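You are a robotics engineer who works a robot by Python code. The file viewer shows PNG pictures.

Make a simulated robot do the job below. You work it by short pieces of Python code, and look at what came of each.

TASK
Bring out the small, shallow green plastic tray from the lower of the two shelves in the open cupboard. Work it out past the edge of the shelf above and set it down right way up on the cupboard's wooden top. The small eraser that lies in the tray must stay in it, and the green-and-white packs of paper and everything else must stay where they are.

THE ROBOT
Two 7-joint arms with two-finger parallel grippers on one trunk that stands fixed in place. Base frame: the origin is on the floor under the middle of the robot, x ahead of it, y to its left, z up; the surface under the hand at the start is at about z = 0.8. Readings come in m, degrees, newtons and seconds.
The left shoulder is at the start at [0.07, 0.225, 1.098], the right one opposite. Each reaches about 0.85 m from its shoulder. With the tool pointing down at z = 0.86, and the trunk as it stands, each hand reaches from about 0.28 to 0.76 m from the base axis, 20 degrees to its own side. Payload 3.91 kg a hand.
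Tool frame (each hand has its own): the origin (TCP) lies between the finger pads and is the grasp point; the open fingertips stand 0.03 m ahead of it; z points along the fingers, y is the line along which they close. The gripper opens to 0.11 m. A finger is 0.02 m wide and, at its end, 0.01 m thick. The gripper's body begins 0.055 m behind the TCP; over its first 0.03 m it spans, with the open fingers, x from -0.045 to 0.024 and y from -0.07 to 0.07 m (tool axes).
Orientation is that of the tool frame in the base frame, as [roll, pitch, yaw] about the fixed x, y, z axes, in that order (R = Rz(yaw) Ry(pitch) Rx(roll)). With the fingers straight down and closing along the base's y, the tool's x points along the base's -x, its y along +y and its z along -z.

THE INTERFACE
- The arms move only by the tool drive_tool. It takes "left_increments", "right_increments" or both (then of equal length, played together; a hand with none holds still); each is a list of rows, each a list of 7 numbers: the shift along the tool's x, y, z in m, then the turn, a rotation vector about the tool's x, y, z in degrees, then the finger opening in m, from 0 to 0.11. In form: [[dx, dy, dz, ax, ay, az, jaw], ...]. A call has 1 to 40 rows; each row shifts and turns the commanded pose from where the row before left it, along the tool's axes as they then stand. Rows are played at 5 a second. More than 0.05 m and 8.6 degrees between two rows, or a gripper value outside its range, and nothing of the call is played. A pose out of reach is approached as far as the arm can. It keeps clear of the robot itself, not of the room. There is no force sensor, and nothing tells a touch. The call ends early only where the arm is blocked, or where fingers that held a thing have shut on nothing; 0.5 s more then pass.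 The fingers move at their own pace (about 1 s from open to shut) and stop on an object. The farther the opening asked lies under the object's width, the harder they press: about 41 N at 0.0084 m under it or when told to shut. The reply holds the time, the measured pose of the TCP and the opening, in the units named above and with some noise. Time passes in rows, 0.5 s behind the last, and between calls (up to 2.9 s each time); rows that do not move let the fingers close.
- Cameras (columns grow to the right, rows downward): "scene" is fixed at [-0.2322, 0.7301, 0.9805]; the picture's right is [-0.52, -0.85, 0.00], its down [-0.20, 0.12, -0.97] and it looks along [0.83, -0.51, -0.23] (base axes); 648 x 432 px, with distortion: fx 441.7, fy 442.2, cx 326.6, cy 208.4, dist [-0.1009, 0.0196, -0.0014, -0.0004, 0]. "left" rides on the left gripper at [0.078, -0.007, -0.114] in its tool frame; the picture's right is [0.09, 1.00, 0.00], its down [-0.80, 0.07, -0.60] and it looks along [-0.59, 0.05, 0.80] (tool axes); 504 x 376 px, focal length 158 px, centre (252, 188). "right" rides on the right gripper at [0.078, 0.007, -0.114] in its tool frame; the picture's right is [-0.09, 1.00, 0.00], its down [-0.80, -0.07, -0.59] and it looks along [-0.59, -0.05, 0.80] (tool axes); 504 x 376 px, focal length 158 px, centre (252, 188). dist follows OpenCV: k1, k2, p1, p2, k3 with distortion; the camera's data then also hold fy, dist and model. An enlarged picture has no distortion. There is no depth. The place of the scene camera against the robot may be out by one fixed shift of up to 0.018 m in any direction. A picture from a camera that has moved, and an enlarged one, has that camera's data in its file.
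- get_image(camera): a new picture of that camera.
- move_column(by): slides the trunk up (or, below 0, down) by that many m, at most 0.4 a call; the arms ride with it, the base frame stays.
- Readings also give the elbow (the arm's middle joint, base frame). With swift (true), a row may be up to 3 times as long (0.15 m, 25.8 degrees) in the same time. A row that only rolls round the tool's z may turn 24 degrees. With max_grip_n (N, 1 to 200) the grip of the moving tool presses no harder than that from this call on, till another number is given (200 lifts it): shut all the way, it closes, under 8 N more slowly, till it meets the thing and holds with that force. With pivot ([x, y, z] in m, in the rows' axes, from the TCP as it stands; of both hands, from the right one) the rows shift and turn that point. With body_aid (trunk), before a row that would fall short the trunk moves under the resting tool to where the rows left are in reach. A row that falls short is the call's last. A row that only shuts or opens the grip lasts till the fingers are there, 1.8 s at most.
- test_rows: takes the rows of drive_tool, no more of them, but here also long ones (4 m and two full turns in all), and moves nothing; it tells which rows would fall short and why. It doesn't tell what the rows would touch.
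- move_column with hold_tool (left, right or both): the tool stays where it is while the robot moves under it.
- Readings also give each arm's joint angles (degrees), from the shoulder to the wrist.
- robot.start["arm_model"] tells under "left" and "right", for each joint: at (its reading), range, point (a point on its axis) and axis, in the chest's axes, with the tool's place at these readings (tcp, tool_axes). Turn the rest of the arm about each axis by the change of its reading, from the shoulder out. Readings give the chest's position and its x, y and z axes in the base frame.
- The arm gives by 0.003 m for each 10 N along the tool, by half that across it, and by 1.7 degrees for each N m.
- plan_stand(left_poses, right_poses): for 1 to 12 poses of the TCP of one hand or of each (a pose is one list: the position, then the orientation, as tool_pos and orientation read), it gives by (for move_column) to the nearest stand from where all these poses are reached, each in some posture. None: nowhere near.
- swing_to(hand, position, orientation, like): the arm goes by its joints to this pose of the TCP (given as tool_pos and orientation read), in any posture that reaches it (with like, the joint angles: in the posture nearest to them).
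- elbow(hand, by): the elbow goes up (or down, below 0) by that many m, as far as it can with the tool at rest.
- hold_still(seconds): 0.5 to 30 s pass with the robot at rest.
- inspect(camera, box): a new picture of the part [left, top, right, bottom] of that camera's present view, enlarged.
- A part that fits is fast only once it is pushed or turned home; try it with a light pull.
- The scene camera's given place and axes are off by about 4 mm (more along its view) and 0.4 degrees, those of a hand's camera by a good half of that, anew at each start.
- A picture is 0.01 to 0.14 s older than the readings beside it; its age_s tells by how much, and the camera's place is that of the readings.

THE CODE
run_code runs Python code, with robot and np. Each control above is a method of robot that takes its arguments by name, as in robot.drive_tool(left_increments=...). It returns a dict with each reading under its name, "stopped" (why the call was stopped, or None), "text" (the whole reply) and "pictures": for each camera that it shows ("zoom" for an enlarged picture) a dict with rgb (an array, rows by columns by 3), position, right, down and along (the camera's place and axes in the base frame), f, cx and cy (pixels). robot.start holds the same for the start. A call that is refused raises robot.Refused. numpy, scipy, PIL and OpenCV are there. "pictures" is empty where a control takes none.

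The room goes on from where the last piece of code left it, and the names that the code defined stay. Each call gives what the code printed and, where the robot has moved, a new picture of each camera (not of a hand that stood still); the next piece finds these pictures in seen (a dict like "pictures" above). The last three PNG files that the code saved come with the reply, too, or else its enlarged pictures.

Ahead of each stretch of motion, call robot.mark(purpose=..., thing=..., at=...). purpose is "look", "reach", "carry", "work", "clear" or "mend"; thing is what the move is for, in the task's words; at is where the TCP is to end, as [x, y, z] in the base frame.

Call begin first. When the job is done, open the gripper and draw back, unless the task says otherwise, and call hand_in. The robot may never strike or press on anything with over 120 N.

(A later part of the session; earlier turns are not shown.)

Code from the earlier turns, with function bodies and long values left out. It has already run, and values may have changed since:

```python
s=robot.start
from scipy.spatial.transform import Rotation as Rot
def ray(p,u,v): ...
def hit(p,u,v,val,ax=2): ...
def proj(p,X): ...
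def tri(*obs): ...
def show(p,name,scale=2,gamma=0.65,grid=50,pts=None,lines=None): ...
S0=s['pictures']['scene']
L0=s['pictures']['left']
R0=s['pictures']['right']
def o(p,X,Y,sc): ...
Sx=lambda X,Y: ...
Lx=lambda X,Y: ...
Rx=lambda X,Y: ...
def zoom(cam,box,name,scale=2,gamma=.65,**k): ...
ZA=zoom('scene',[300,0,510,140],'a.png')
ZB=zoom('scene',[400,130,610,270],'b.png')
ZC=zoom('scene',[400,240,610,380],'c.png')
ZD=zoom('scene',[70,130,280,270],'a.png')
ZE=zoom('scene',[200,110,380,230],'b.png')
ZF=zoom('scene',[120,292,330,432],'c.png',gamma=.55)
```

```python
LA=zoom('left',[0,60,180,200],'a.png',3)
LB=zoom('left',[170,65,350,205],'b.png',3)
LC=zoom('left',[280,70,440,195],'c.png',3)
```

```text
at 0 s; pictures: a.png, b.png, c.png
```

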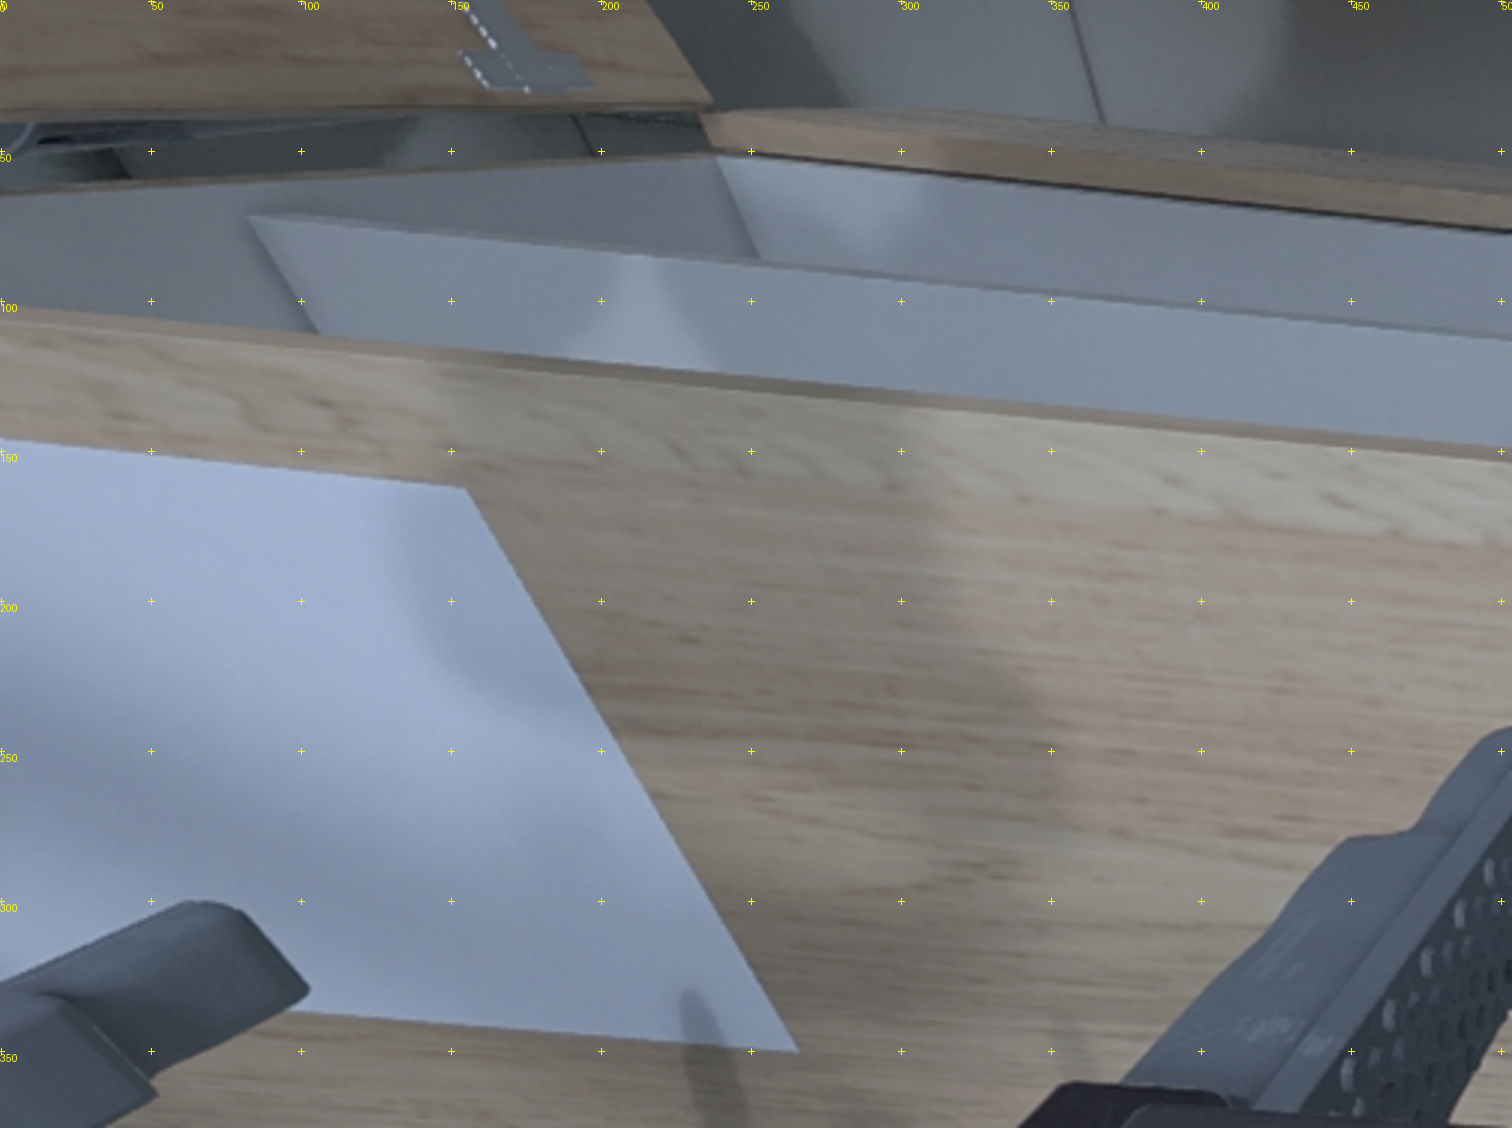

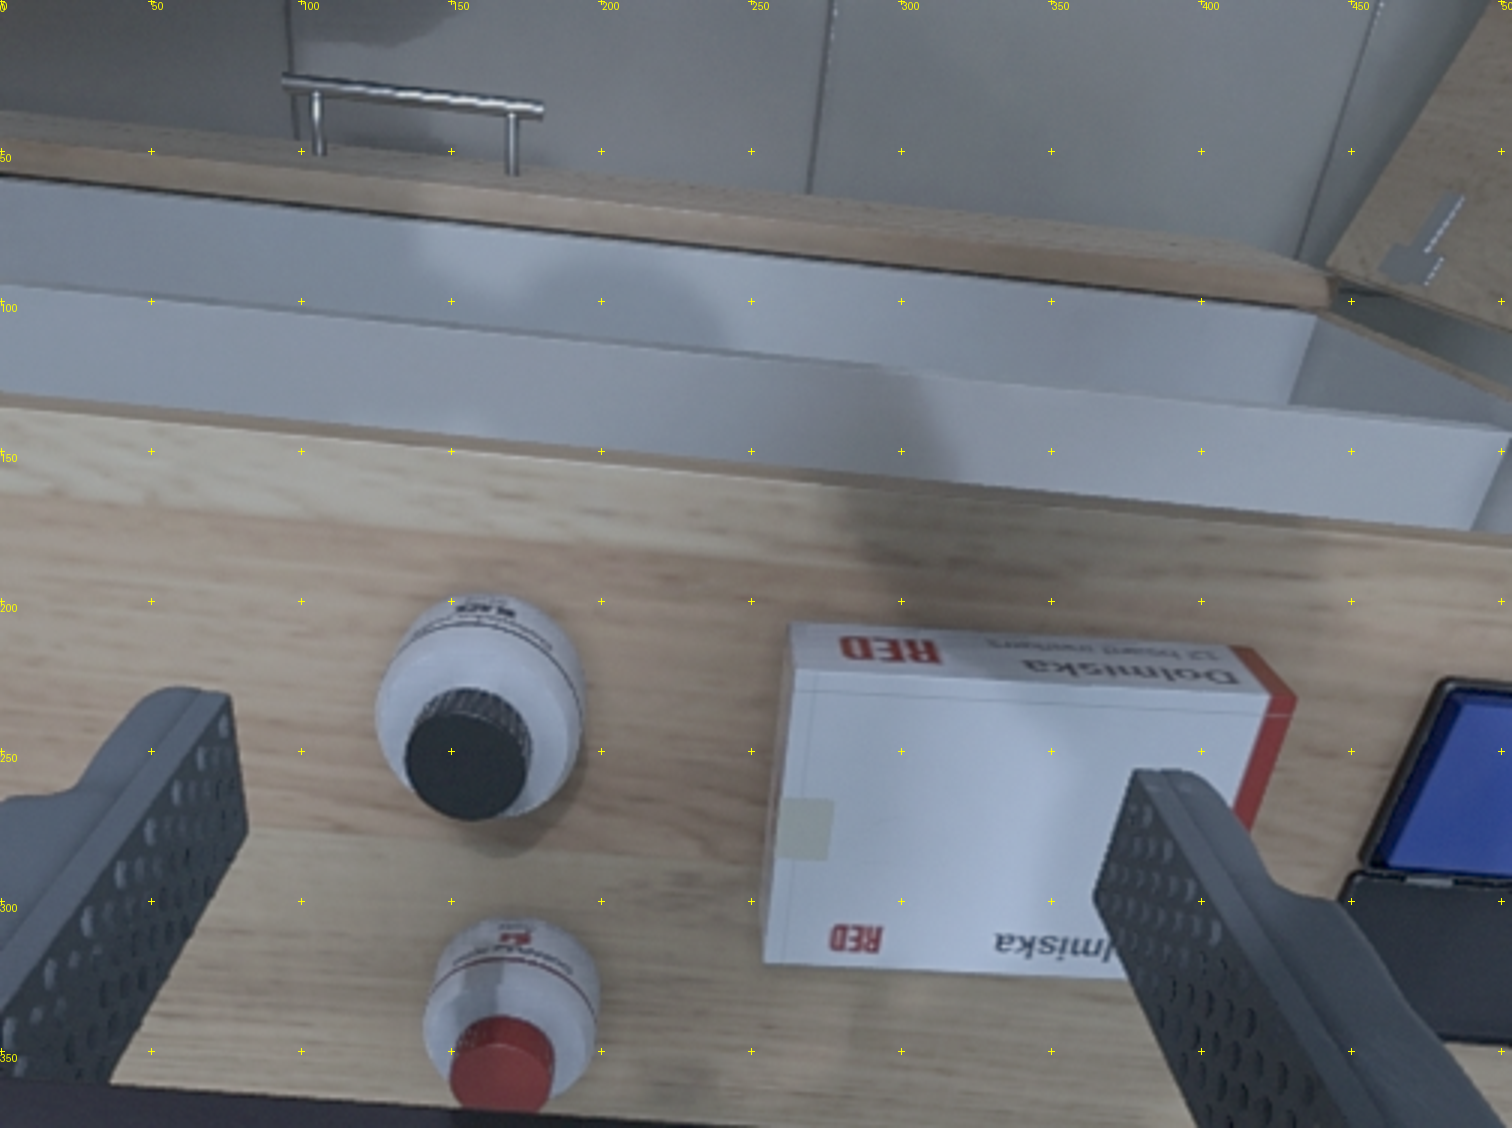

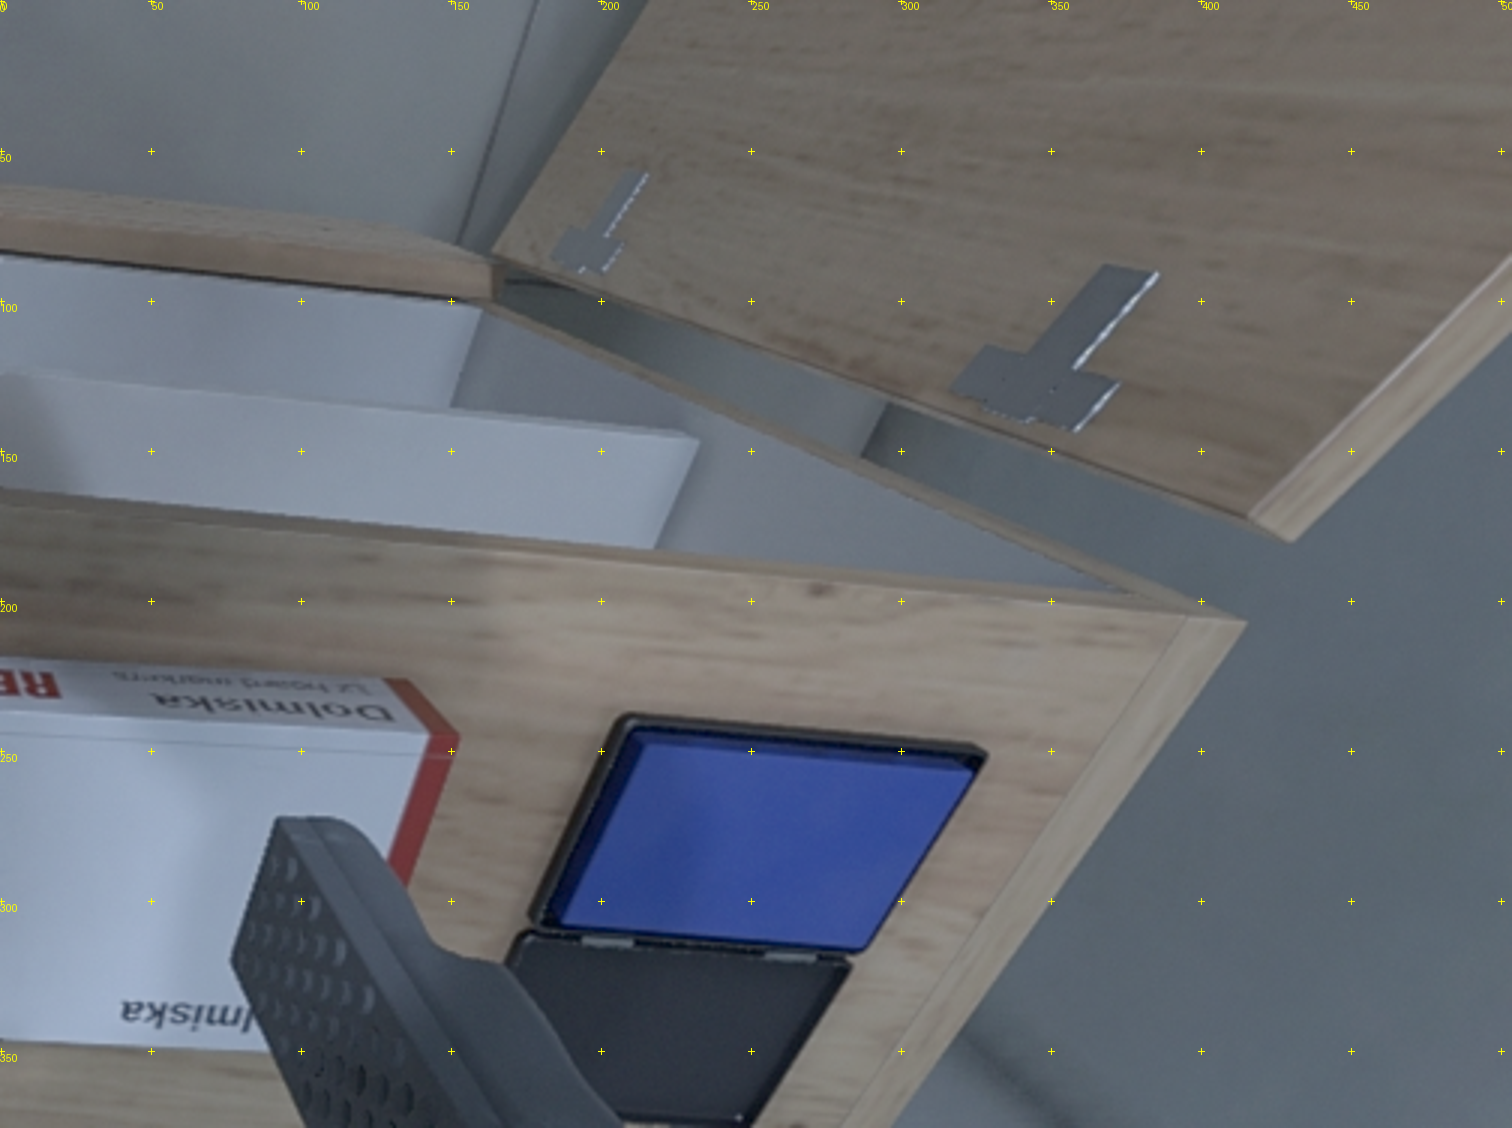

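```python
RA=zoom('right',[35,55,245,210],'a.png',3)
RB=zoom('right',[260,40,504,225],'b.png',3)
ZT=zoom('scene',[300,300,408,372],'c.png',2,gamma=.45)
```

```text
at 0 s; pictures: a.png, b.png, c.png
```

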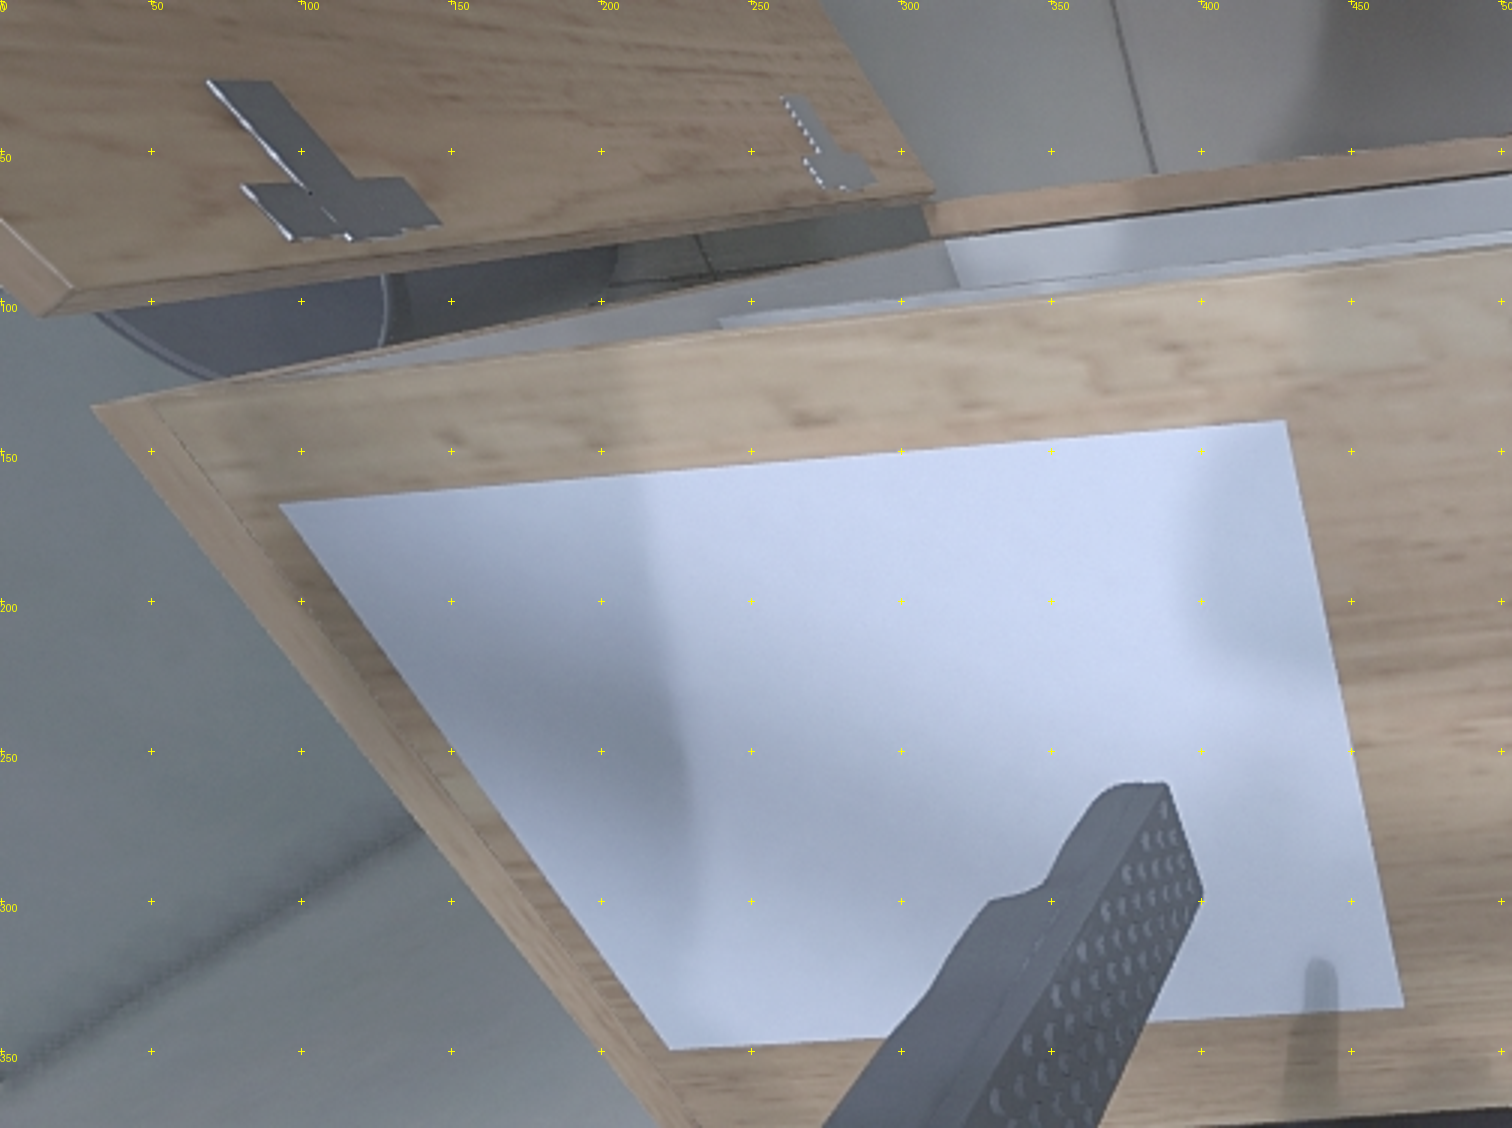

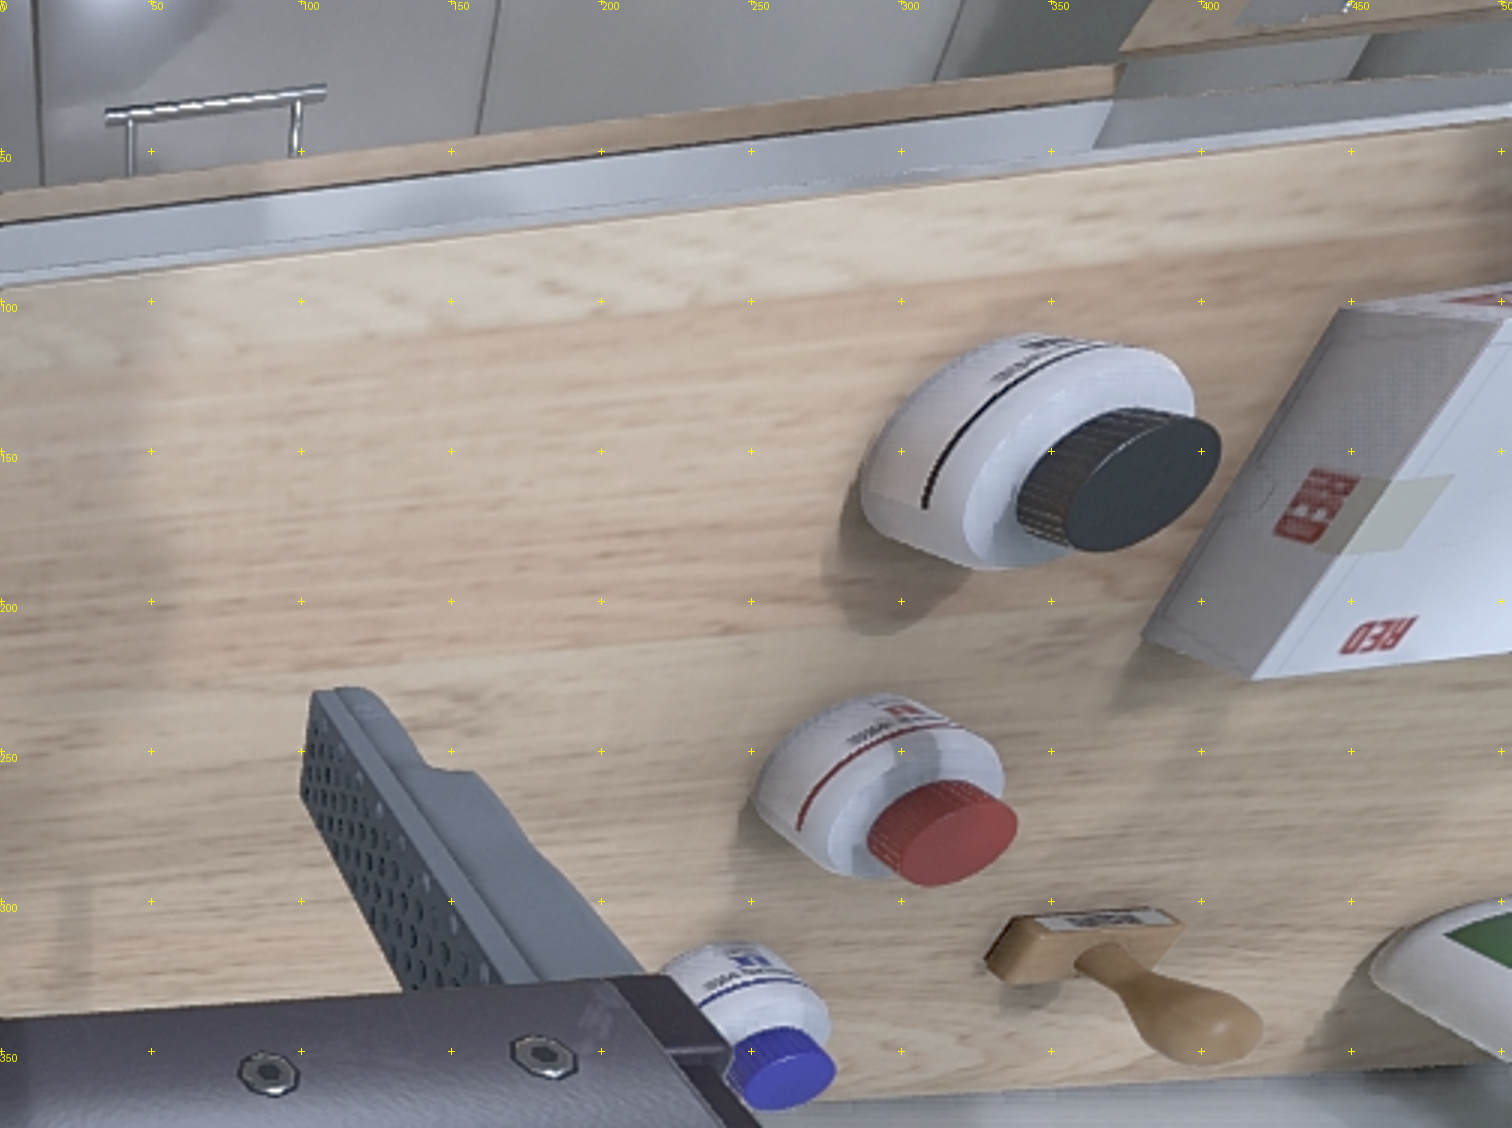

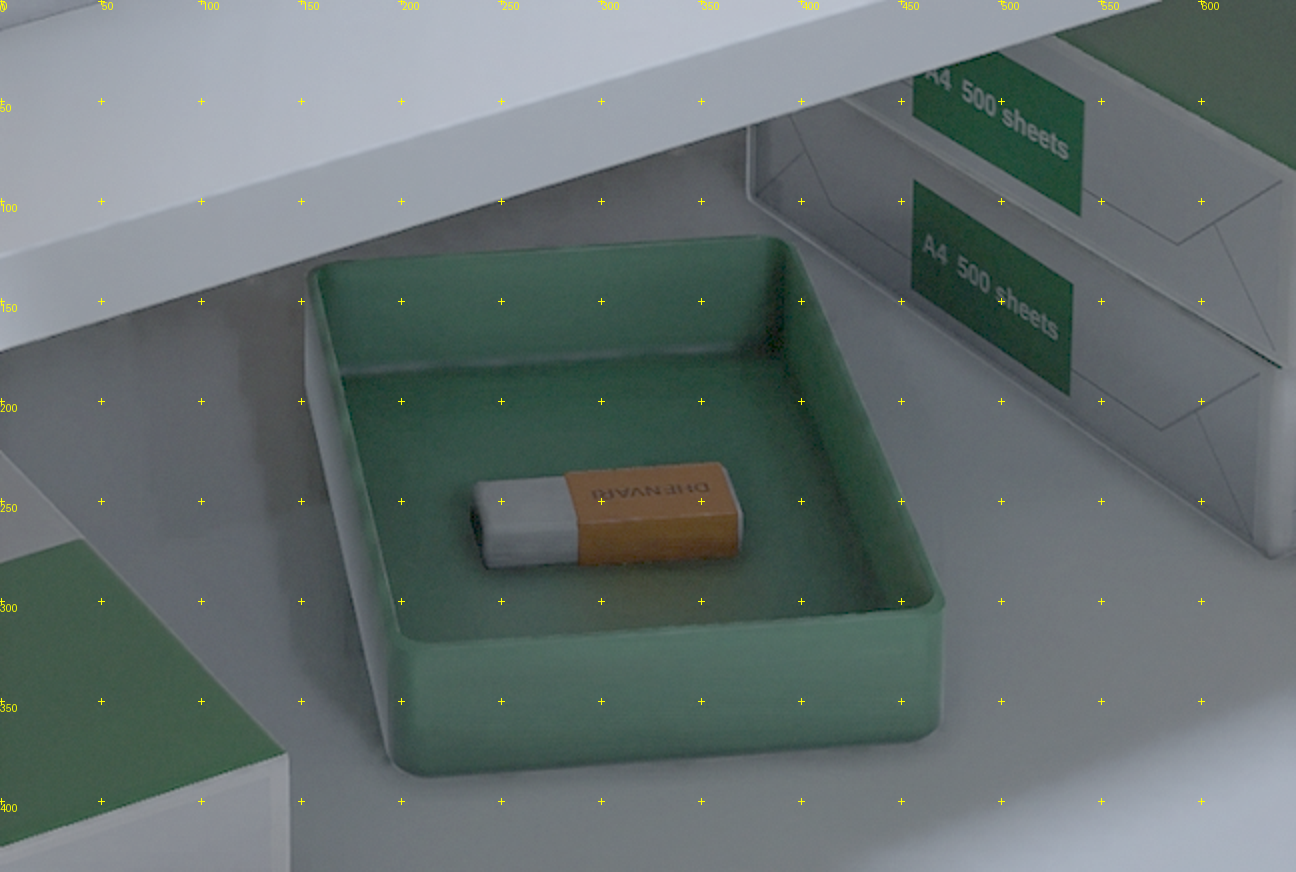

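```python
from scipy.optimize import least_squares
def sc(p,X,Y): return ('S',p,X/2-.5,Y/2-.5)
def lc(p,X,Y): return ('L',p,X/3-.5,Y/3-.5)
def rc(p,X,Y): return ('R',p,X/3-.5,Y/3-.5)
OBS={
'shFL':[sc(ZB,523,253),lc(LA,466,488),rc(RA,1285,420)],
'shBL':[sc(ZB,176,199),lc(LA,799,1052),rc(RA,1404,1007)],
'shFR':[sc(ZB,942,203),rc(RA,278,505)],
'shBR':[sc(ZB,580,159),rc(RA,670,1050)],
'topFR':[sc(ZB,1039,206),rc(RA,90,406)],
'topFL':[sc(ZD,219,575),lc(LC,1247,622)],
'topFL2':[sc(ZD,301,565),lc(LC,1188,616)],
'black':[sc(ZE,1054,317),lc(LB,466,766),rc(RB,1143,483)],
'red':[sc(ZE,817,283),lc(LB,501,1081),rc(RB,959,840)],
'blue':[sc(ZE,674,250),rc(RB,787,1077)],
'boxFRb':[sc(ZE,824,575),lc(LB,790,621),rc(RB,1340,307)],
'boxFRt':[sc(ZE,823,430),lc(LB,796,668),rc(RB,1503,320)],
'boxBRt':[sc(ZE,636,386),lc(LB,765,963),rc(RB,1252,680)],
'boxFLt':[sc(ZE,298,484),lc(LB,1297,698)],
'boxFLb':[sc(ZE,305,644),lc(LB,1253,647)],
'upFR':[sc(ZB,929,704),lc(LA,247,217),rc(RA,718,319)],
'loFR':[sc(ZC,876,496),lc(LA,717,157),rc(RA,944,241)],
'loFL':[lc(LC,483,310),rc(RB,1115,100)],
'doorR':[sc(ZB,1075,222),rc(RA,73,287)],
'doorRb':[sc(ZC,922,543),rc(RA,935,190),lc(LA,714,102)],
}
# finger pad corners known in base frame
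def tp(pos,ori,q): return np.array(pos)+Rot.from_euler('xyz',ori,degrees=True).apply(q)
lp,lo,rp,ro=s['left_tool_pos'],s['left_orientation'],s['right_tool_pos'],s['right_orientation']
FIX=[(tp(lp,lo,[-.01,-.055,.03]),sc(ZA,442,354)),(tp(lp,lo,[.01,.055,.03]),sc(ZA,158,328)),
(tp(rp,ro,[-.01,-.055,.03]),sc(ZA,1075,549)),(tp(rp,ro,[.01,.055,.03]),sc(ZA,914,545)),
(tp(lp,lo,[.01,-.055,.03]),lc(LB,230,693)),(tp(lp,lo,[-.01,-.055,.03]),lc(LB,248,830)),
(tp(lp,lo,[.01,.055,.03]),lc(LB,1134,769)),(tp(lp,lo,[-.01,.055,.03]),lc(LB,1093,897)),
(tp(rp,ro,[.01,-.055,.03]),rc(RA,1167,783)),(tp(rp,ro,[-.01,-.055,.03]),rc(RA,1204,893)),
(tp(rp,ro,[.01,.055,.03]),rc(RB,313,691)),(tp(rp,ro,[-.01,.055,.03]),rc(RB,300,795))]
for X,(c,p,u,v) in FIX: print(c,proj(p,X)[0]-[u,v], p['f'])
def adj(p,d):
    q=dict(p);R=Rot.from_rotvec(d[3:6])
    q['position']=np.array(p['position'])+d[:3]
    for k in('right','down','along'): q[k]=R.apply(np.array(p[k]))
    return q
names=list(OBS)
X0=np.array([tri(*[o[1:] for o in OBS[n]])[0] for n in names])
ci={'S':0,'L':6,'R':12}
def res(x):
    r=[];P=x[18:].reshape(-1,3);D=dict(zip(names,P))
    for n in names:
        for c,p,u,v in OBS[n]:
            r+=list((proj(adj(p,x[ci[c]:ci[c]+6]),D[n])[0]-[u,v])/.6)
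    for X,(c,p,u,v) in FIX:
        r+=list((proj(adj(p,x[ci[c]:ci[c]+6]),X)[0]-[u,v])/(2 if c=='S' else 3))
    r+=list(x[0:3]/.012)+list(x[3:6]/np.radians(.4))
    for k in(6,12): r+=list(x[k:k+3]/.0025)+list(x[k+3:k+6]/np.radians(.3))
    for n in ['shBL','shFR','shBR','topFR','topFL','topFL2','boxFRb','boxFLb']: r.append((D[n][2]-D['shFL'][2])/.0007)
    return np.array(r)
sol=least_squares(res,np.r_[np.zeros(18),X0.ravel()])
print(sol.cost,len(sol.fun));x=sol.x
for c in ci: print(c,x[ci[c]:ci[c]+3],np.degrees(x[ci[c]+3:ci[c]+6]))
D=dict(zip(names,x[18:].reshape(-1,3)))
for n in names: print(n,D[n])
print(np.linalg.norm(D['shFL']-D['shFR']),np.linalg.norm(D['shFL']-D['shBL']))
dS=x[:6].copy();dL=x[6:12].copy();dR=x[12:18].copy()
```

```text
S [-7.0451 35.8579] 1303.8
S [-3.7006 37.084 ] 1303.8
S [-8.901  32.1291] 1303.8
S [-5.9083 32.6514] 1303.8
L [3.3038 0.6797] 424.7
L [3.6021 3.706 ] 424.7
L [ 2.0155 -0.0786] 424.7
L [0.9159 2.5747] 424.7
R [-0.7091 -0.615 ] 379.5
R [0.1403 2.5237] 379.5
R [0.5407 0.3121] 321.4
R [0.319  1.8818] 321.4
22.226493596011398 150
S [ 0.0032 -0.0014 -0.0098] [0.5476 0.5398 0.1559]
L [-0.0001  0.0014  0.0006] [-0.2739 -0.1742  0.1361]
R [-0.0015  0.0003  0.0025] [ 0.0689 -0.226  -0.1334]
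shFL [ 0.482  -0.1679  0.8016]
shBL [ 0.6907 -0.1715  0.8011]
shFR [ 0.478  -0.4625  0.8017]
shBR [ 0.6854 -0.4652  0.8017]
topFR [ 0.449  -0.4942  0.8016]
topFL [0.4461 0.6957 0.8012]
topFL2 [0.4459 0.6781 0.8012]
black [0.5176 0.2303 0.8619]
red [0.6364 0.2406 0.8612]
blue [0.756  0.2302 0.8608]
boxFRb [0.4885 0.3233 0.8024]
boxFRt [0.4883 0.323  0.8414]
boxBRt [0.5922 0.3268 0.8412]
boxFLt [0.4835 0.4702 0.8414]
boxFLb [0.4831 0.4706 0.8022]
upFR [ 0.4599 -0.4755  0.5529]
loFR [ 0.4475 -0.4769  0.3029]
loFL [0.4444 0.6743 0.3108]
doorR [ 0.4225 -0.4779  0.7984]
doorRb [ 0.4215 -0.4785  0.2875]
0.29465608664498 0.20869188333376434
at 0 s; pictures: none, as the robot has not moved
```

```python
def hs(p,X,Y,val,ax=2): return hit(adj(p,dS),X/2-.5,Y/2-.5,val,ax)
for zl in (0.300,0.304):
    print('zl',zl)
    a=hs(ZF,536,773,zl);b=hs(ZF,1249,523,zl);print('left pack',a,b,np.linalg.norm(a-b), 'top',hs(ZF,1249,419,b[0],0))
    a=hs(ZC,46,624,zl);b=hs(ZC,461,466,zl);c=hs(ZT,748,200,zl);print('right pack',a,b,c,np.linalg.norm(a-b),np.linalg.norm(a-c),'top',hs(ZC,58,436,a[0],0))
    print('shelf edge',hs(ZF,1040,871,zl),hs(ZF,1295,759,zl),hs(ZC,876,496,zl),hs(ZC,30,871,zl))
    a=hs(ZT,420,778,zl);b=hs(ZT,915,741,zl);print('tray front bottom',a,b,np.degrees(np.arctan2(*(a-b)[1::-1]))-90)
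    for h in(.03,.035,.04):
        C=np.array([hs(ZT,*q,zl+h) for q in[(398,648),(950,609),(795,234),(305,263)]])
        print(h,C.round(4).tolist(),[round(np.linalg.norm(C[i]-C[(i+1)%4]),4) for i in range(4)],np.degrees(np.arctan2(*(C[3]-C[0])[1::-1])),np.degrees(np.arctan2(*(C[2]-C[1])[1::-1])))
print('upper shelf', hs(ZF,141,456,.458,0),hs(ZF,148,509,.458,0),hs(ZT,0,257,.459,0),hs(ZT,0,351,.459,0),hs(ZB,926,738,.46,0))
print('handle',tri((adj(LB,dL),283/3-.5,81/3-.5),(adj(RB,dR),106/3-.5,118/3-.5)),tri((adj(LB,dL),543/3-.5,110/3-.5),(adj(RB,dR),326/3-.5,92/3-.5)))
print('base front',hit(adj(R0,dR),790/3,75/3,0.05),tri((adj(R0,dR),757/3,45/3),(adj(L0,dL),530/3,98/3)),tri((adj(R0,dR),833/3,37/3),(adj(L0,dL),625/3,103/3)))
print('doors',hit(adj(L0,dL),1510/3,115/3,.798),hit(adj(L0,dL),1243/3,378/3,.798),hit(adj(R0,dR),0,150/3,.798))
```

```text
zl 0.3
left pack [0.5871 0.5486 0.3   ] [0.5764 0.2516 0.3   ] 0.2972088829746029 top [0.5764 0.2513 0.3494]
right pack [ 0.5859 -0.0249  0.3   ] [ 0.5872 -0.3213  0.3   ] [ 0.7937 -0.0218  0.3   ] 0.2964132900360478 0.20783798452283803 top [ 0.5859 -0.0269  0.3992]
shelf edge [0.4486 0.4123 0.3   ] [0.4486 0.3081 0.3   ] [ 0.4504 -0.4821  0.3   ] [0.4483 0.1048 0.3   ]
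tray front bottom [0.6175 0.1935 0.3   ] [0.5719 0.0924 0.3   ] -24.271135579032915
0.03 [[0.6229, 0.1959, 0.33], [0.572, 0.0836, 0.33], [0.7273, 0.0121, 0.33], [0.7794, 0.1255, 0.33]] [np.float64(0.1233), np.float64(0.171), np.float64(0.1249), np.float64(0.1717)] -24.204598107142292 -24.73148685778975
0.035 [[0.6162, 0.2001, 0.335], [0.5657, 0.0886, 0.335], [0.7198, 0.0177, 0.335], [0.7716, 0.1302, 0.335]] [np.float64(0.1224), np.float64(0.1696), np.float64(0.1239), np.float64(0.1703)] -24.20459810714229 -24.731486857789736
0.04 [[0.6096, 0.2042, 0.34], [0.5595, 0.0937, 0.34], [0.7123, 0.0233, 0.34], [0.7637, 0.135, 0.34]] [np.float64(0.1214), np.float64(0.1683), np.float64(0.1229), np.float64(0.169)] -24.204598107142303 -24.731486857789793
zl 0.304
left pack [0.5822 0.5496 0.304 ] [0.5716 0.2544 0.304 ] 0.2954364576458215 top [0.5716 0.2541 0.3531]
right pack [ 0.5811 -0.0204  0.304 ] [ 0.5823 -0.315   0.304 ] [ 0.7876 -0.0173  0.304 ] 0.29464560927970834 0.20659852860764366 top [ 0.5811 -0.0224  0.4026]
shelf edge [0.4446 0.4142 0.304 ] [0.4446 0.3107 0.304 ] [ 0.4463 -0.4748  0.304 ] [0.4443 0.1086 0.304 ]
tray front bottom [0.6125 0.1967 0.304 ] [0.5672 0.0962 0.304 ] -24.271135579032943
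0.03 [[0.6175, 0.1993, 0.334], [0.567, 0.0876, 0.334], [0.7213, 0.0165, 0.334], [0.7731, 0.1293, 0.334]] [np.float64(0.1225), np.float64(0.1699), np.float64(0.1241), np.float64(0.1706)] -24.20459810714226 -24.731486857789736
0.035 [[0.6109, 0.2034, 0.339], [0.5607, 0.0927, 0.339], [0.7138, 0.0221, 0.339], [0.7653, 0.134, 0.339]] [np.float64(0.1216), np.float64(0.1686), np.float64(0.1231), np.float64(0.1693)] -24.204598107142324 -24.73148685778979
0.04 [[0.6042, 0.2076, 0.344], [0.5545, 0.0977, 0.344], [0.7064, 0.0277, 0.344], [0.7574, 0.1387, 0.344]] [np.float64(0.1206), np.float64(0.1672), np.float64(0.1222), np.float64(0.1679)] -24.20459810714227 -24.731486857789776
upper shelf [0.458  0.675  0.5517] [0.458  0.6749 0.535 ] [0.459  0.3757 0.5514] [0.459  0.376  0.5343] [ 0.46   -0.4769  0.5345]
handle (array([0.3876, 0.0176, 0.1931]), [0.0005, 0.0005]) (array([0.3876, 0.1835, 0.1932]), [0.0003, 0.0003])
base front [ 0.2487 -0.0133  0.05  ] (array([ 0.2426, -0.0674,  0.2221]), [0.0012, 0.0012]) (array([0.2227, 0.0481, 0.1106]), [0.0015, 0.0015])
doors [0.2582 0.7314 0.798 ] [0.4177 0.6778 0.798 ] [ 0.3576 -0.4983  0.798 ]
at 0 s; pictures: none, as the robot has not moved
```

```python
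AM=s['arm_model']
def fk(q,side='left',chest=(0.0043,0.0012,1.0985),cax=s['chest axes']):
    m=AM[side];R=np.eye(3);t=np.zeros(3);P=[]
    for i in range(7):
        p=np.array(m['point'][i]);a=np.array(m['axis'][i]);a=a/np.linalg.norm(a)
        P.append(R@p+t)
        Ri=Rot.from_rotvec(a*np.radians(q[i]-m['at'][i])).as_matrix()
        t=R@(p-Ri@p)+t;R=R@Ri
    tcp=R@np.array(m['tcp'])+t;Rt=R@np.array(m['tool_axes']).T
    C=np.array(cax).T
    return C@tcp+chest,C@Rt,np.array(P)@C.T+chest
print(fk(s['left_joint angles']))
def toolR(head,tilt,up=True):
    h,t=np.radians([head,tilt])
    z=np.array([np.cos(h)*np.cos(t),np.sin(h)*np.cos(t),-np.sin(t)])
    xx=np.array([np.cos(h)*np.sin(t),np.sin(h)*np.sin(t),np.cos(t)])*(1 if up else -1)
    return np.c_[xx,np.cross(z,xx),z]
def eul(R): return Rot.from_matrix(R).as_euler('xyz',degrees=True)
def ik(pos,R,q0,cz,side='left',w=1e-4,qref=None,ez=None):
    lo,hi=np.array(AM[side]['range']).T
    qref=np.array(q0 if qref is None else qref,float)
    def f(q):
        p,Rq,P=fk(q,side,(0.0043,0.0012,cz))
        r=np.r_[(p-pos)*10,Rot.from_matrix(Rq@R.T).as_rotvec()*2,(q-qref)*w]
        if ez is not None: r=np.r_[r,(P[3][2]-ez)*.5]
        return r
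    so=least_squares(f,np.clip(q0,lo+.01,hi-.01),bounds=(lo,hi))
    return so.x,np.linalg.norm(so.fun[:6])
print('eraser',[hs(ZT,*q,.314).round(4) for q in[(474,483),(722,462),(738,512),(484,530)]])
FR=np.array([0.5657,0.0886]);u=np.array([np.cos(np.radians(-24.5)),np.sin(np.radians(-24.5))]);nrm=np.array([-u[1],u[0]])
for q in[(474,483),(722,462),(738,512),(484,530)]:
    e=hs(ZT,*q,.314)[:2]-FR;print(e@u,e@nrm)
G=np.r_[FR+u*.062,.335]
for up in(True,False):
  for cz in(.70,.75):
    for ez in(.42,.47,.52,.58):
        q,e=ik(G,toolR(-24.5,33,up),[20,20,0,80,0,0,0],cz,ez=ez)
        P=fk(q,'left',(0.0043,0.0012,cz))[2]
        print(up,cz,q.round(0),round(e,4),P[3],P[4],P[5])
```

```text
(array([0.4203, 0.2863, 1.0812]), array([[-1.    , -0.0006,  0.0016],
       [-0.0006,  1.    , -0.0004],
       [-0.0016, -0.0004, -1.    ]]), array([[0.0701, 0.1553, 1.0987],
       [0.0701, 0.2253, 1.0987],
       [0.0868, 0.2812, 1.1672],
       [0.1437, 0.403 , 1.3298],
       [0.3809, 0.2442, 1.3192],
       [0.42  , 0.2864, 1.2712],
       [0.4201, 0.2863, 1.2162]]))
eraser [array([0.6933, 0.1307, 0.314 ]), array([0.6702, 0.0751, 0.314 ]), array([0.6502, 0.0847, 0.314 ]), array([0.6748, 0.1398, 0.314 ])]
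0.09862715626311257 0.09117213187175664
0.10067435572859078 0.03104290508341471
0.07851033257924354 0.031531676502941836
0.07809243465940542 0.09182094419023683
True 0.7 [  15.   16.  -28.   91.  -14.  -37. -153.] 0.0001 [0.1622 0.3001 0.4239] [0.4198 0.1773 0.437 ] [0.4771 0.129  0.4384]
True 0.7 [  28.   30.  -49.   91.  -11.  -34. -131.] 0.0001 [0.2069 0.3638 0.471 ] [0.4291 0.1855 0.4492] [0.4771 0.129  0.4384]
True 0.7 [  42.   37.  -70.   91.   -7.  -32. -115.] 0.0001 [0.2444 0.3913 0.52  ] [0.4353 0.1879 0.4588] [0.4771 0.129  0.4384]
True 0.7 [ 61.  39. -94.  91.  -3. -31. -98.] 0.0001 [0.2838 0.3988 0.5791] [0.4414 0.1876 0.4687] [0.4771 0.129  0.4384]
True 0.75 [   9.    4.  -17.   83.  -13.  -32. -172.] 0.0002 [0.1369 0.2422 0.4575] [0.4114 0.165  0.4398] [0.4771 0.129  0.4384]
True 0.75 [  15.   16.  -32.   83.  -10.  -30. -155.] 0.0001 [0.1624 0.2996 0.4738] [0.4173 0.1737 0.4456] [0.4771 0.129  0.4384]
True 0.75 [  29.   30.  -57.   83.   -4.  -28. -131.] 0.0 [0.2118 0.3585 0.5209] [0.426  0.1812 0.4553] [0.4771 0.129  0.4384]
True 0.75 [  48.   35.  -84.   83.    1.  -27. -110.] 0.0001 [0.2621 0.3816 0.5795] [0.4338 0.1843 0.4647] [0.4771 0.129  0.4384]
False 0.7 [ 14.  14. -25.  91. -15. -38.  23.] 0.0 [0.1564 0.2883 0.4191] [0.4184 0.1754 0.4353] [0.4771 0.1289 0.4384]
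False 0.7 [ 27.  30. -48.  91. -11. -34.  48.] 0.0 [0.2047 0.3616 0.4684] [0.4286 0.1852 0.4486] [0.4771 0.1289 0.4384]
False 0.7 [ 42.  37. -69.  91.  -7. -32.  64.] 0.0 [0.2429 0.3906 0.5178] [0.4351 0.1878 0.4584] [0.4771 0.129  0.4384]
False 0.7 [ 60.  39. -93.  91.  -3. -31.  81.] 0.0 [0.2826 0.3989 0.5771] [0.4412 0.1876 0.4684] [0.4771 0.129  0.4384]
False 0.75 [  7.  -2. -11.  83. -14. -33.  -0.] 0.0002 [0.1287 0.2132 0.4555] [0.4088 0.1599 0.4378] [0.477  0.1289 0.4385]
False 0.75 [ 14.  14. -28.  83. -10. -30.  21.] 0.0 [0.156  0.2878 0.4689] [0.416  0.172  0.4442] [0.4771 0.1289 0.4384]
False 0.75 [ 29.  29. -55.  83.  -4. -28.  48.] 0.0 [0.2092 0.3564 0.518 ] [0.4255 0.1809 0.4548] [0.4771 0.1289 0.4384]
False 0.75 [ 47.  35. -83.  83.   1. -27.  69.] 0.0 [0.2603 0.3813 0.5772] [0.4335 0.1842 0.4643] [0.4771 0.129  0.4384]
at 0 s; pictures: none, as the robot has not moved
```

```python
G=np.r_[FR+u*.052,.333]
for cz in(.76,.80,.84):
    print('cz',cz)
    for nm,pos,h in[('pre',[.37,.18,.37],-24.5),('grasp',G,-24.5),('out0',[.295,.2,.36],0),('out0 hi',[.295,.2,.47],0),('out24 hi',[.258,.2,.47],-24.5),('out60 hi',[.26,.08,.47],-60),('place',[.55,-.03,.433],-15)]:
        q,e=ik(np.array(pos),toolR(h,30),[10,30,-50,90,0,0,-120],cz,w=1e-3)
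        P=fk(q,'left',(0.0043,0.0012,cz))[2]
        print(nm,q.round(0),round(e,4),P[3],P[4],P[5])
def rows_from(poses,jaws):
    out=[]
    for (p0,R0_),(p1,R1),j in zip(poses[:-1],poses[1:],jaws):
        out.append([*map(float,R0_.T@(p1-p0)),*map(float,Rot.from_matrix(R0_.T@R1).as_rotvec(degrees=True)),float(j)])
    return out
def cur(r,side): return np.array(r[side+'_tool_pos']),Rot.from_euler('xyz',r[side+'_orientation'],degrees=True).as_matrix()
def ease(n,ramp=3):
    v=np.minimum(np.minimum(np.arange(1,n+1),np.arange(n,0,-1))/(ramp+.0),1);return np.r_[0,np.cumsum(v)/v.sum()]
def bez(P,t):
    P=[np.array(p,float) for p in P]
    while len(P)>1: P=[a*(1-t)+b*t for a,b in zip(P[:-1],P[1:])]
    return P[0]
def stat(rows):
    a=np.array(rows);return len(a),np.linalg.norm(a[:,:3],axis=1).max().round(4),np.linalg.norm(a[:,3:6],axis=1).max().round(2)
pL,RL=cur(s,'left');pR,RR=cur(s,'right')
qpre,e=ik(np.array([.37,.18,.67]),toolR(-24.5,30),[10,30,-50,90,0,0,-120],1.0985,w=1e-3)
for t in np.linspace(0,1,11):
    q=np.array(s['left_joint angles'])*(1-t)+qpre*t;p,R,P=fk(q);print(q.round(0),p,R[:,2].round(2),R[:,0].round(2),P[3])
print(Rot.from_matrix(toolR(-24.5,30)@RL.T).as_rotvec(degrees=True))
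```

```text
cz 0.76
pre [ -13.   70.  -54.  127.   30.  -19. -140.] 0.0028 [0.0558 0.5027 0.6449] [0.1627 0.2918 0.4845] [0.2205 0.2484 0.4648]
grasp [  25.   29.  -54.   83.    1.  -24. -136.] 0.0012 [0.1935 0.3564 0.5193] [0.4079 0.1835 0.4433] [0.4633 0.1354 0.4279]
out0 [ -38.   50.  -49.  129.   59.  -17. -162.] 0.0038 [-0.0444  0.4459  0.591 ] [0.058  0.207  0.4725] [0.1305 0.2002 0.4547]
out0 hi [ -11.   61.  -83.  144.   84.  -21. -172.] 0.2285 [0.0419 0.479  0.6013] [0.0547 0.1997 0.5429] [0.1292 0.1965 0.536 ]
out24 hi [ -24.   91.  -73.  144.   60.   -0. -149.] 0.2844 [0.0701 0.5257 0.7462] [0.0439 0.3107 0.5599] [0.1052 0.2806 0.529 ]
out60 hi [  -0.   86.  -64.  144.    9.   -4. -145.] 0.2046 [0.0787 0.5231 0.7194] [0.1593 0.2924 0.5713] [0.1885 0.23   0.5418]
place [  28.   21.  -67.  101.   27.  -54. -147.] 0.0052 [0.2099 0.3168 0.5102] [0.3385 0.0617 0.5063] [0.3913 0.0131 0.5279]
cz 0.8
pre [ -14.   64.  -54.  119.   29.  -14. -142.] 0.0025 [0.0461 0.4883 0.6565] [0.1614 0.2881 0.4884] [0.2204 0.2484 0.4648]
grasp [  24.   26.  -56.   75.    3.  -18. -138.] 0.0011 [0.1944 0.3409 0.552 ] [0.4057 0.1789 0.4485] [0.4632 0.1354 0.4279]
out0 [ -35.   47.  -50.  121.   56.  -14. -158.] 0.0034 [-0.0442  0.4339  0.6162] [0.059  0.2073 0.4761] [0.1305 0.2002 0.4547]
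out0 hi [ -43.   54.  -47.  143.   63.  -20. -171.] 0.0048 [-0.047   0.4597  0.6526] [0.0568 0.2044 0.5773] [0.1305 0.2002 0.5646]
out24 hi [ -19.   88.  -77.  144.   57.   -8. -151.] 0.0042 [0.065  0.5246 0.7717] [0.048  0.3014 0.5941] [0.1085 0.2684 0.5646]
out60 hi [  -6.   82.  -62.  142.    9.   -9. -149.] 0.0033 [0.0728 0.5195 0.7383] [0.1485 0.2851 0.5936] [0.178  0.2225 0.5648]
place [  23.   19.  -65.   95.   28.  -47. -149.] 0.0045 [0.1925 0.3051 0.5374] [0.333  0.0576 0.5124] [0.3912 0.0131 0.5279]
cz 0.84
pre [ -14.   58.  -54.  111.   28.  -10. -143.] 0.0022 [0.0399 0.472  0.6709] [0.1608 0.2843 0.4927] [0.2204 0.2484 0.4648]
grasp [  25.   22.  -58.   66.    6.  -12. -139.] 0.0013 [0.1979 0.3213 0.5855] [0.4044 0.1737 0.4543] [0.4632 0.1354 0.428 ]
out0 [ -33.   43.  -50.  112.   54.  -11. -154.] 0.003 [-0.043   0.4194  0.6403] [0.0602 0.2067 0.48  ] [0.1305 0.2002 0.4548]
out0 hi [ -40.   52.  -48.  135.   61.  -19. -166.] 0.0042 [-0.0447  0.4532  0.6811] [0.0574 0.2063 0.58  ] [0.1305 0.2002 0.5646]
out24 hi [ -23.   81.  -72.  136.   54.   -7. -150.] 0.0037 [0.0517 0.5192 0.7794] [0.0482 0.3009 0.5951] [0.1085 0.2684 0.5647]
out60 hi [  -8.   76.  -62.  135.    9.   -6. -153.] 0.0029 [0.0663 0.5114 0.7478] [0.1471 0.2832 0.5961] [0.178  0.2225 0.5648]
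place [  20.   17.  -64.   89.   29.  -41. -150.] 0.0039 [0.1803 0.2934 0.5688] [0.3295 0.0547 0.5197] [0.3912 0.013  0.5279]
[-14. 142.  33. 107. -82.  50. 133.] [0.4203 0.2863 1.0812] [ 0. -0. -1.] [-1. -0. -0.] [0.1437 0.403  1.3298]
[-14. 134.  25. 108. -71.  44. 105.] [0.443  0.3193 1.0327] [ 0.06 -0.1  -0.99] [-0.88  0.46 -0.1 ] [0.1386 0.4358 1.3022]
[-14. 126.  16. 109. -60.  37.  78.] [0.4582 0.3406 0.9786] [ 0.14 -0.21 -0.97] [-0.56  0.79 -0.25] [0.132  0.4643 1.2703]
[-14. 118.   7. 111. -49.  31.  50.] [0.4663 0.3493 0.9225] [ 0.22 -0.31 -0.92] [-0.14  0.93 -0.35] [0.124  0.4879 1.2348]
[-14. 111.  -2. 112. -37.  24.  23.] [0.4682 0.3458 0.868 ] [ 0.31 -0.41 -0.86] [ 0.28  0.9  -0.32] [0.1148 0.5061 1.1965]
[-14. 103. -10. 113. -26.  18.  -4.] [0.4645 0.3315 0.818 ] [ 0.4  -0.48 -0.78] [ 0.61  0.78 -0.16] [0.1046 0.5184 1.1561]
[-14.  95. -19. 114. -15.  11. -32.] [0.4557 0.3089 0.7745] [ 0.5  -0.52 -0.69] [0.78 0.61 0.11] [0.0936 0.5246 1.1147]
[-14.  88. -28. 116.  -4.   5. -59.] [0.4421 0.2806 0.7383] [ 0.6  -0.53 -0.61] [0.8  0.44 0.41] [0.082  0.5247 1.073 ]
[-14.  80. -36. 117.   7.  -2. -87.] [0.4236 0.2487 0.7093] [ 0.68 -0.49 -0.54] [0.71 0.25 0.66] [0.0701 0.5185 1.0321]
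[ -14.   72.  -45.  118.   18.   -8. -114.] [0.3998 0.215  0.6868] [ 0.75 -0.44 -0.5 ] [0.57 0.04 0.82] [0.0582 0.5065 0.9928]
[ -14.   64.  -54.  119.   29.  -15. -142.] [0.3701 0.18   0.6699] [ 0.79 -0.36 -0.5 ] [ 0.46 -0.21  0.87] [0.0464 0.4889 0.956 ]
[-78.9478  17.1412 136.7416]
at 0 s; pictures: none, as the robot has not moved
```

```python
ZH=robot.inspect(camera='scene',box=[420,0,528,72])['pictures']['zoom']
def cambox(side,hw=.016,front=0.0,back=.032):
    sg=1 if side=='right' else -1
    c=np.array([.078,.007*sg,-.114]);r=np.array([-.088*sg,.996,0]);d=np.array([-.803,-.07*sg,-.592]);a=np.array([-.59,-.053*sg,.806])
    V={(i,j,k):c+i*hw*r+j*hw*d+(front if k else -back)*a for i in(-1,1) for j in(-1,1) for k in(0,1)}
    E=[(V[k1],V[k2]) for k1 in V for k2 in V if k1<k2 and sum(x!=y for x,y in zip(k1,k2))==1]
    return list(V.values()),E
V,E=cambox('right')
show(adj(ZH,dS),'a.png',2,lines=[[pR+RR@a,pR+RR@b] for a,b in E],pts=[pR+RR@np.array([xx,0,zz]) for xx in(-.05,0,.05,.1) for zz in(-.055,-.1,-.15)])
def tiltR(t): return Rot.from_rotvec(np.r_[nrm,0]*np.radians(-t)).as_matrix()
Rend=toolR(-24.5,25)
n=31;T=ease(n)
posesL=[];posesR=[]
Rbase=tiltR(65).T@Rend
err=Rot.from_matrix((Rot.from_euler('z',-204.5,degrees=True).as_matrix()@RL).T@Rbase).as_rotvec()
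print(np.degrees(err))
pre=np.r_[FR-u*.215,.665]
for t in T:
    R=tiltR(65*t)@Rot.from_euler('z',-204.5*t,degrees=True).as_matrix()@RL@Rot.from_rotvec(err*t).as_matrix()
    posesL.append((bez([pL,[.385,.32,.95],[.37,.27,.78],pre],t),R))
    posesR.append((bez([pR,[.33,-.27,1.0286]],t),Rot.from_euler('z',-0*t,degrees=True).as_matrix()@RR))
rowsL=rows_from(posesL,np.interp(T[1:],[0,.6,.9,1],[.11,.11,.03,.03]));rowsR=rows_from(posesR,[.11]*n)
print(stat(rowsL),stat(rowsR),pre)
r=robot.test_rows(left_increments=rowsL,right_increments=rowsR);print(r['text'])
```

```text
[-0. -0.  0.]
(31, np.float64(0.0159), np.float64(7.4)) (31, np.float64(0.0085), np.float64(0.0)) [0.3701 0.1778 0.665 ]
right hand would fall short: row 29, 30 (row 29: joint 1, 5 at its end (1 is at the shoulder); short by 0.008 m and 0.0 degrees; another posture of the arm reaches the last pose; with body_aid the robot looks for a place from which the rows are in reach)
at 0 s; pictures: scene, a.png
```

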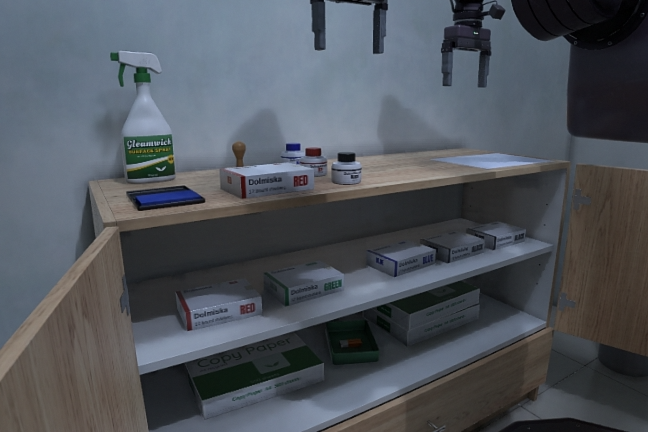

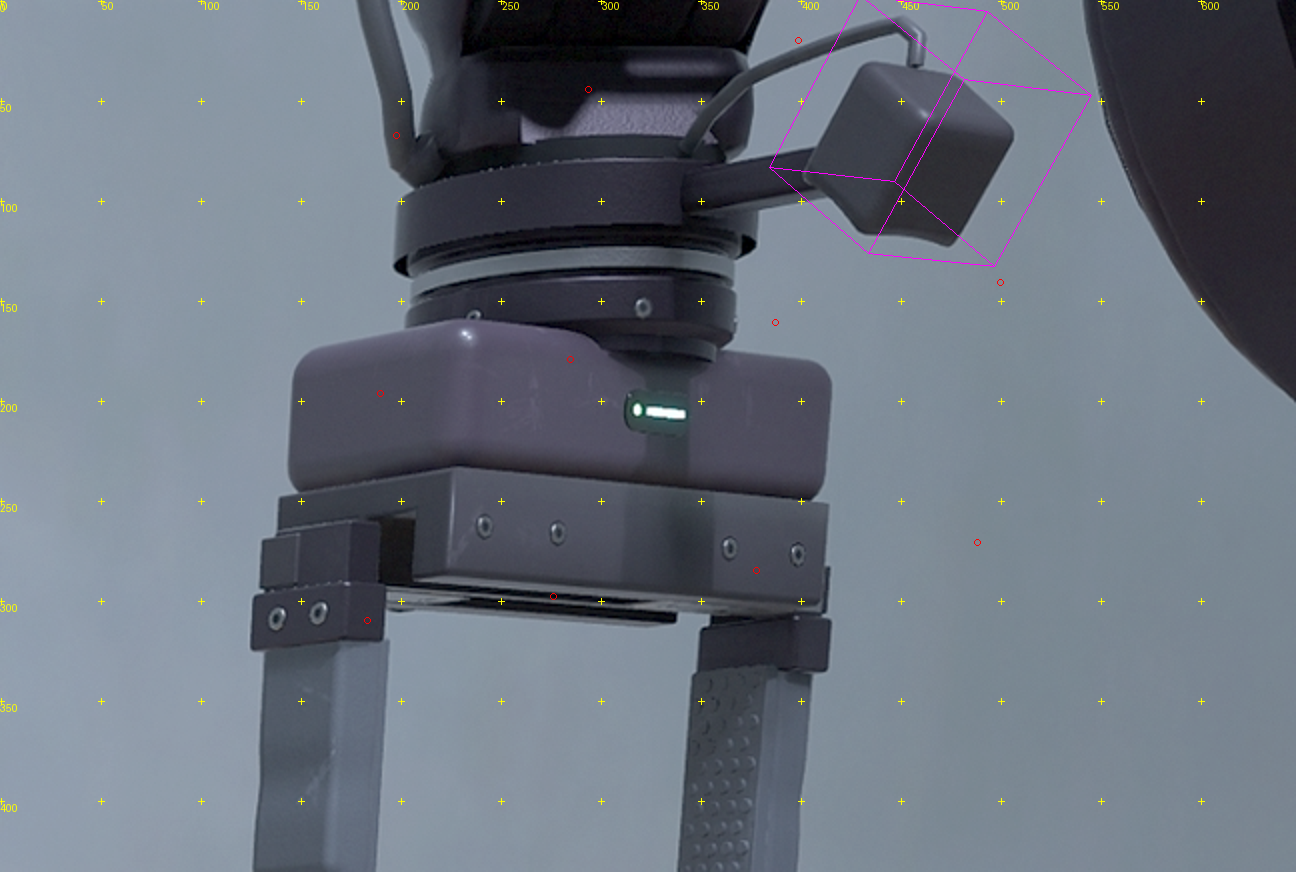

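```python
def parkrows(tgt,pitch=0):
    P=[(bez([pR,tgt],t),Rot.from_euler('y',-pitch*t,degrees=True).as_matrix()@RR) for t in T]
    return rows_from(P,[.11]*n)
for tgt,pt in[([.35,-.25,1.0286],0),([.34,-.25,.98],0),([.34,-.2,1.0],0),([.34,-.25,1.0],10)]:
    print(tgt,pt,robot.test_rows(left_increments=rowsL,right_increments=parkrows(tgt,pt))['text'])
r=robot.test_rows(left_increments=rowsL);print({k:v for k,v in r.items() if k!='pictures'})
```

```text
[0.35, -0.25, 1.0286] 0 every row is in reach
[0.34, -0.25, 0.98] 0 every row is in reach
[0.34, -0.2, 1.0] 0 every row is in reach
[0.34, -0.25, 1.0] 10 every row is in reach
{'stopped': None, 'text': 'every row is in reach', 'every row is in reach': ''}
at 0 s; pictures: scene
```

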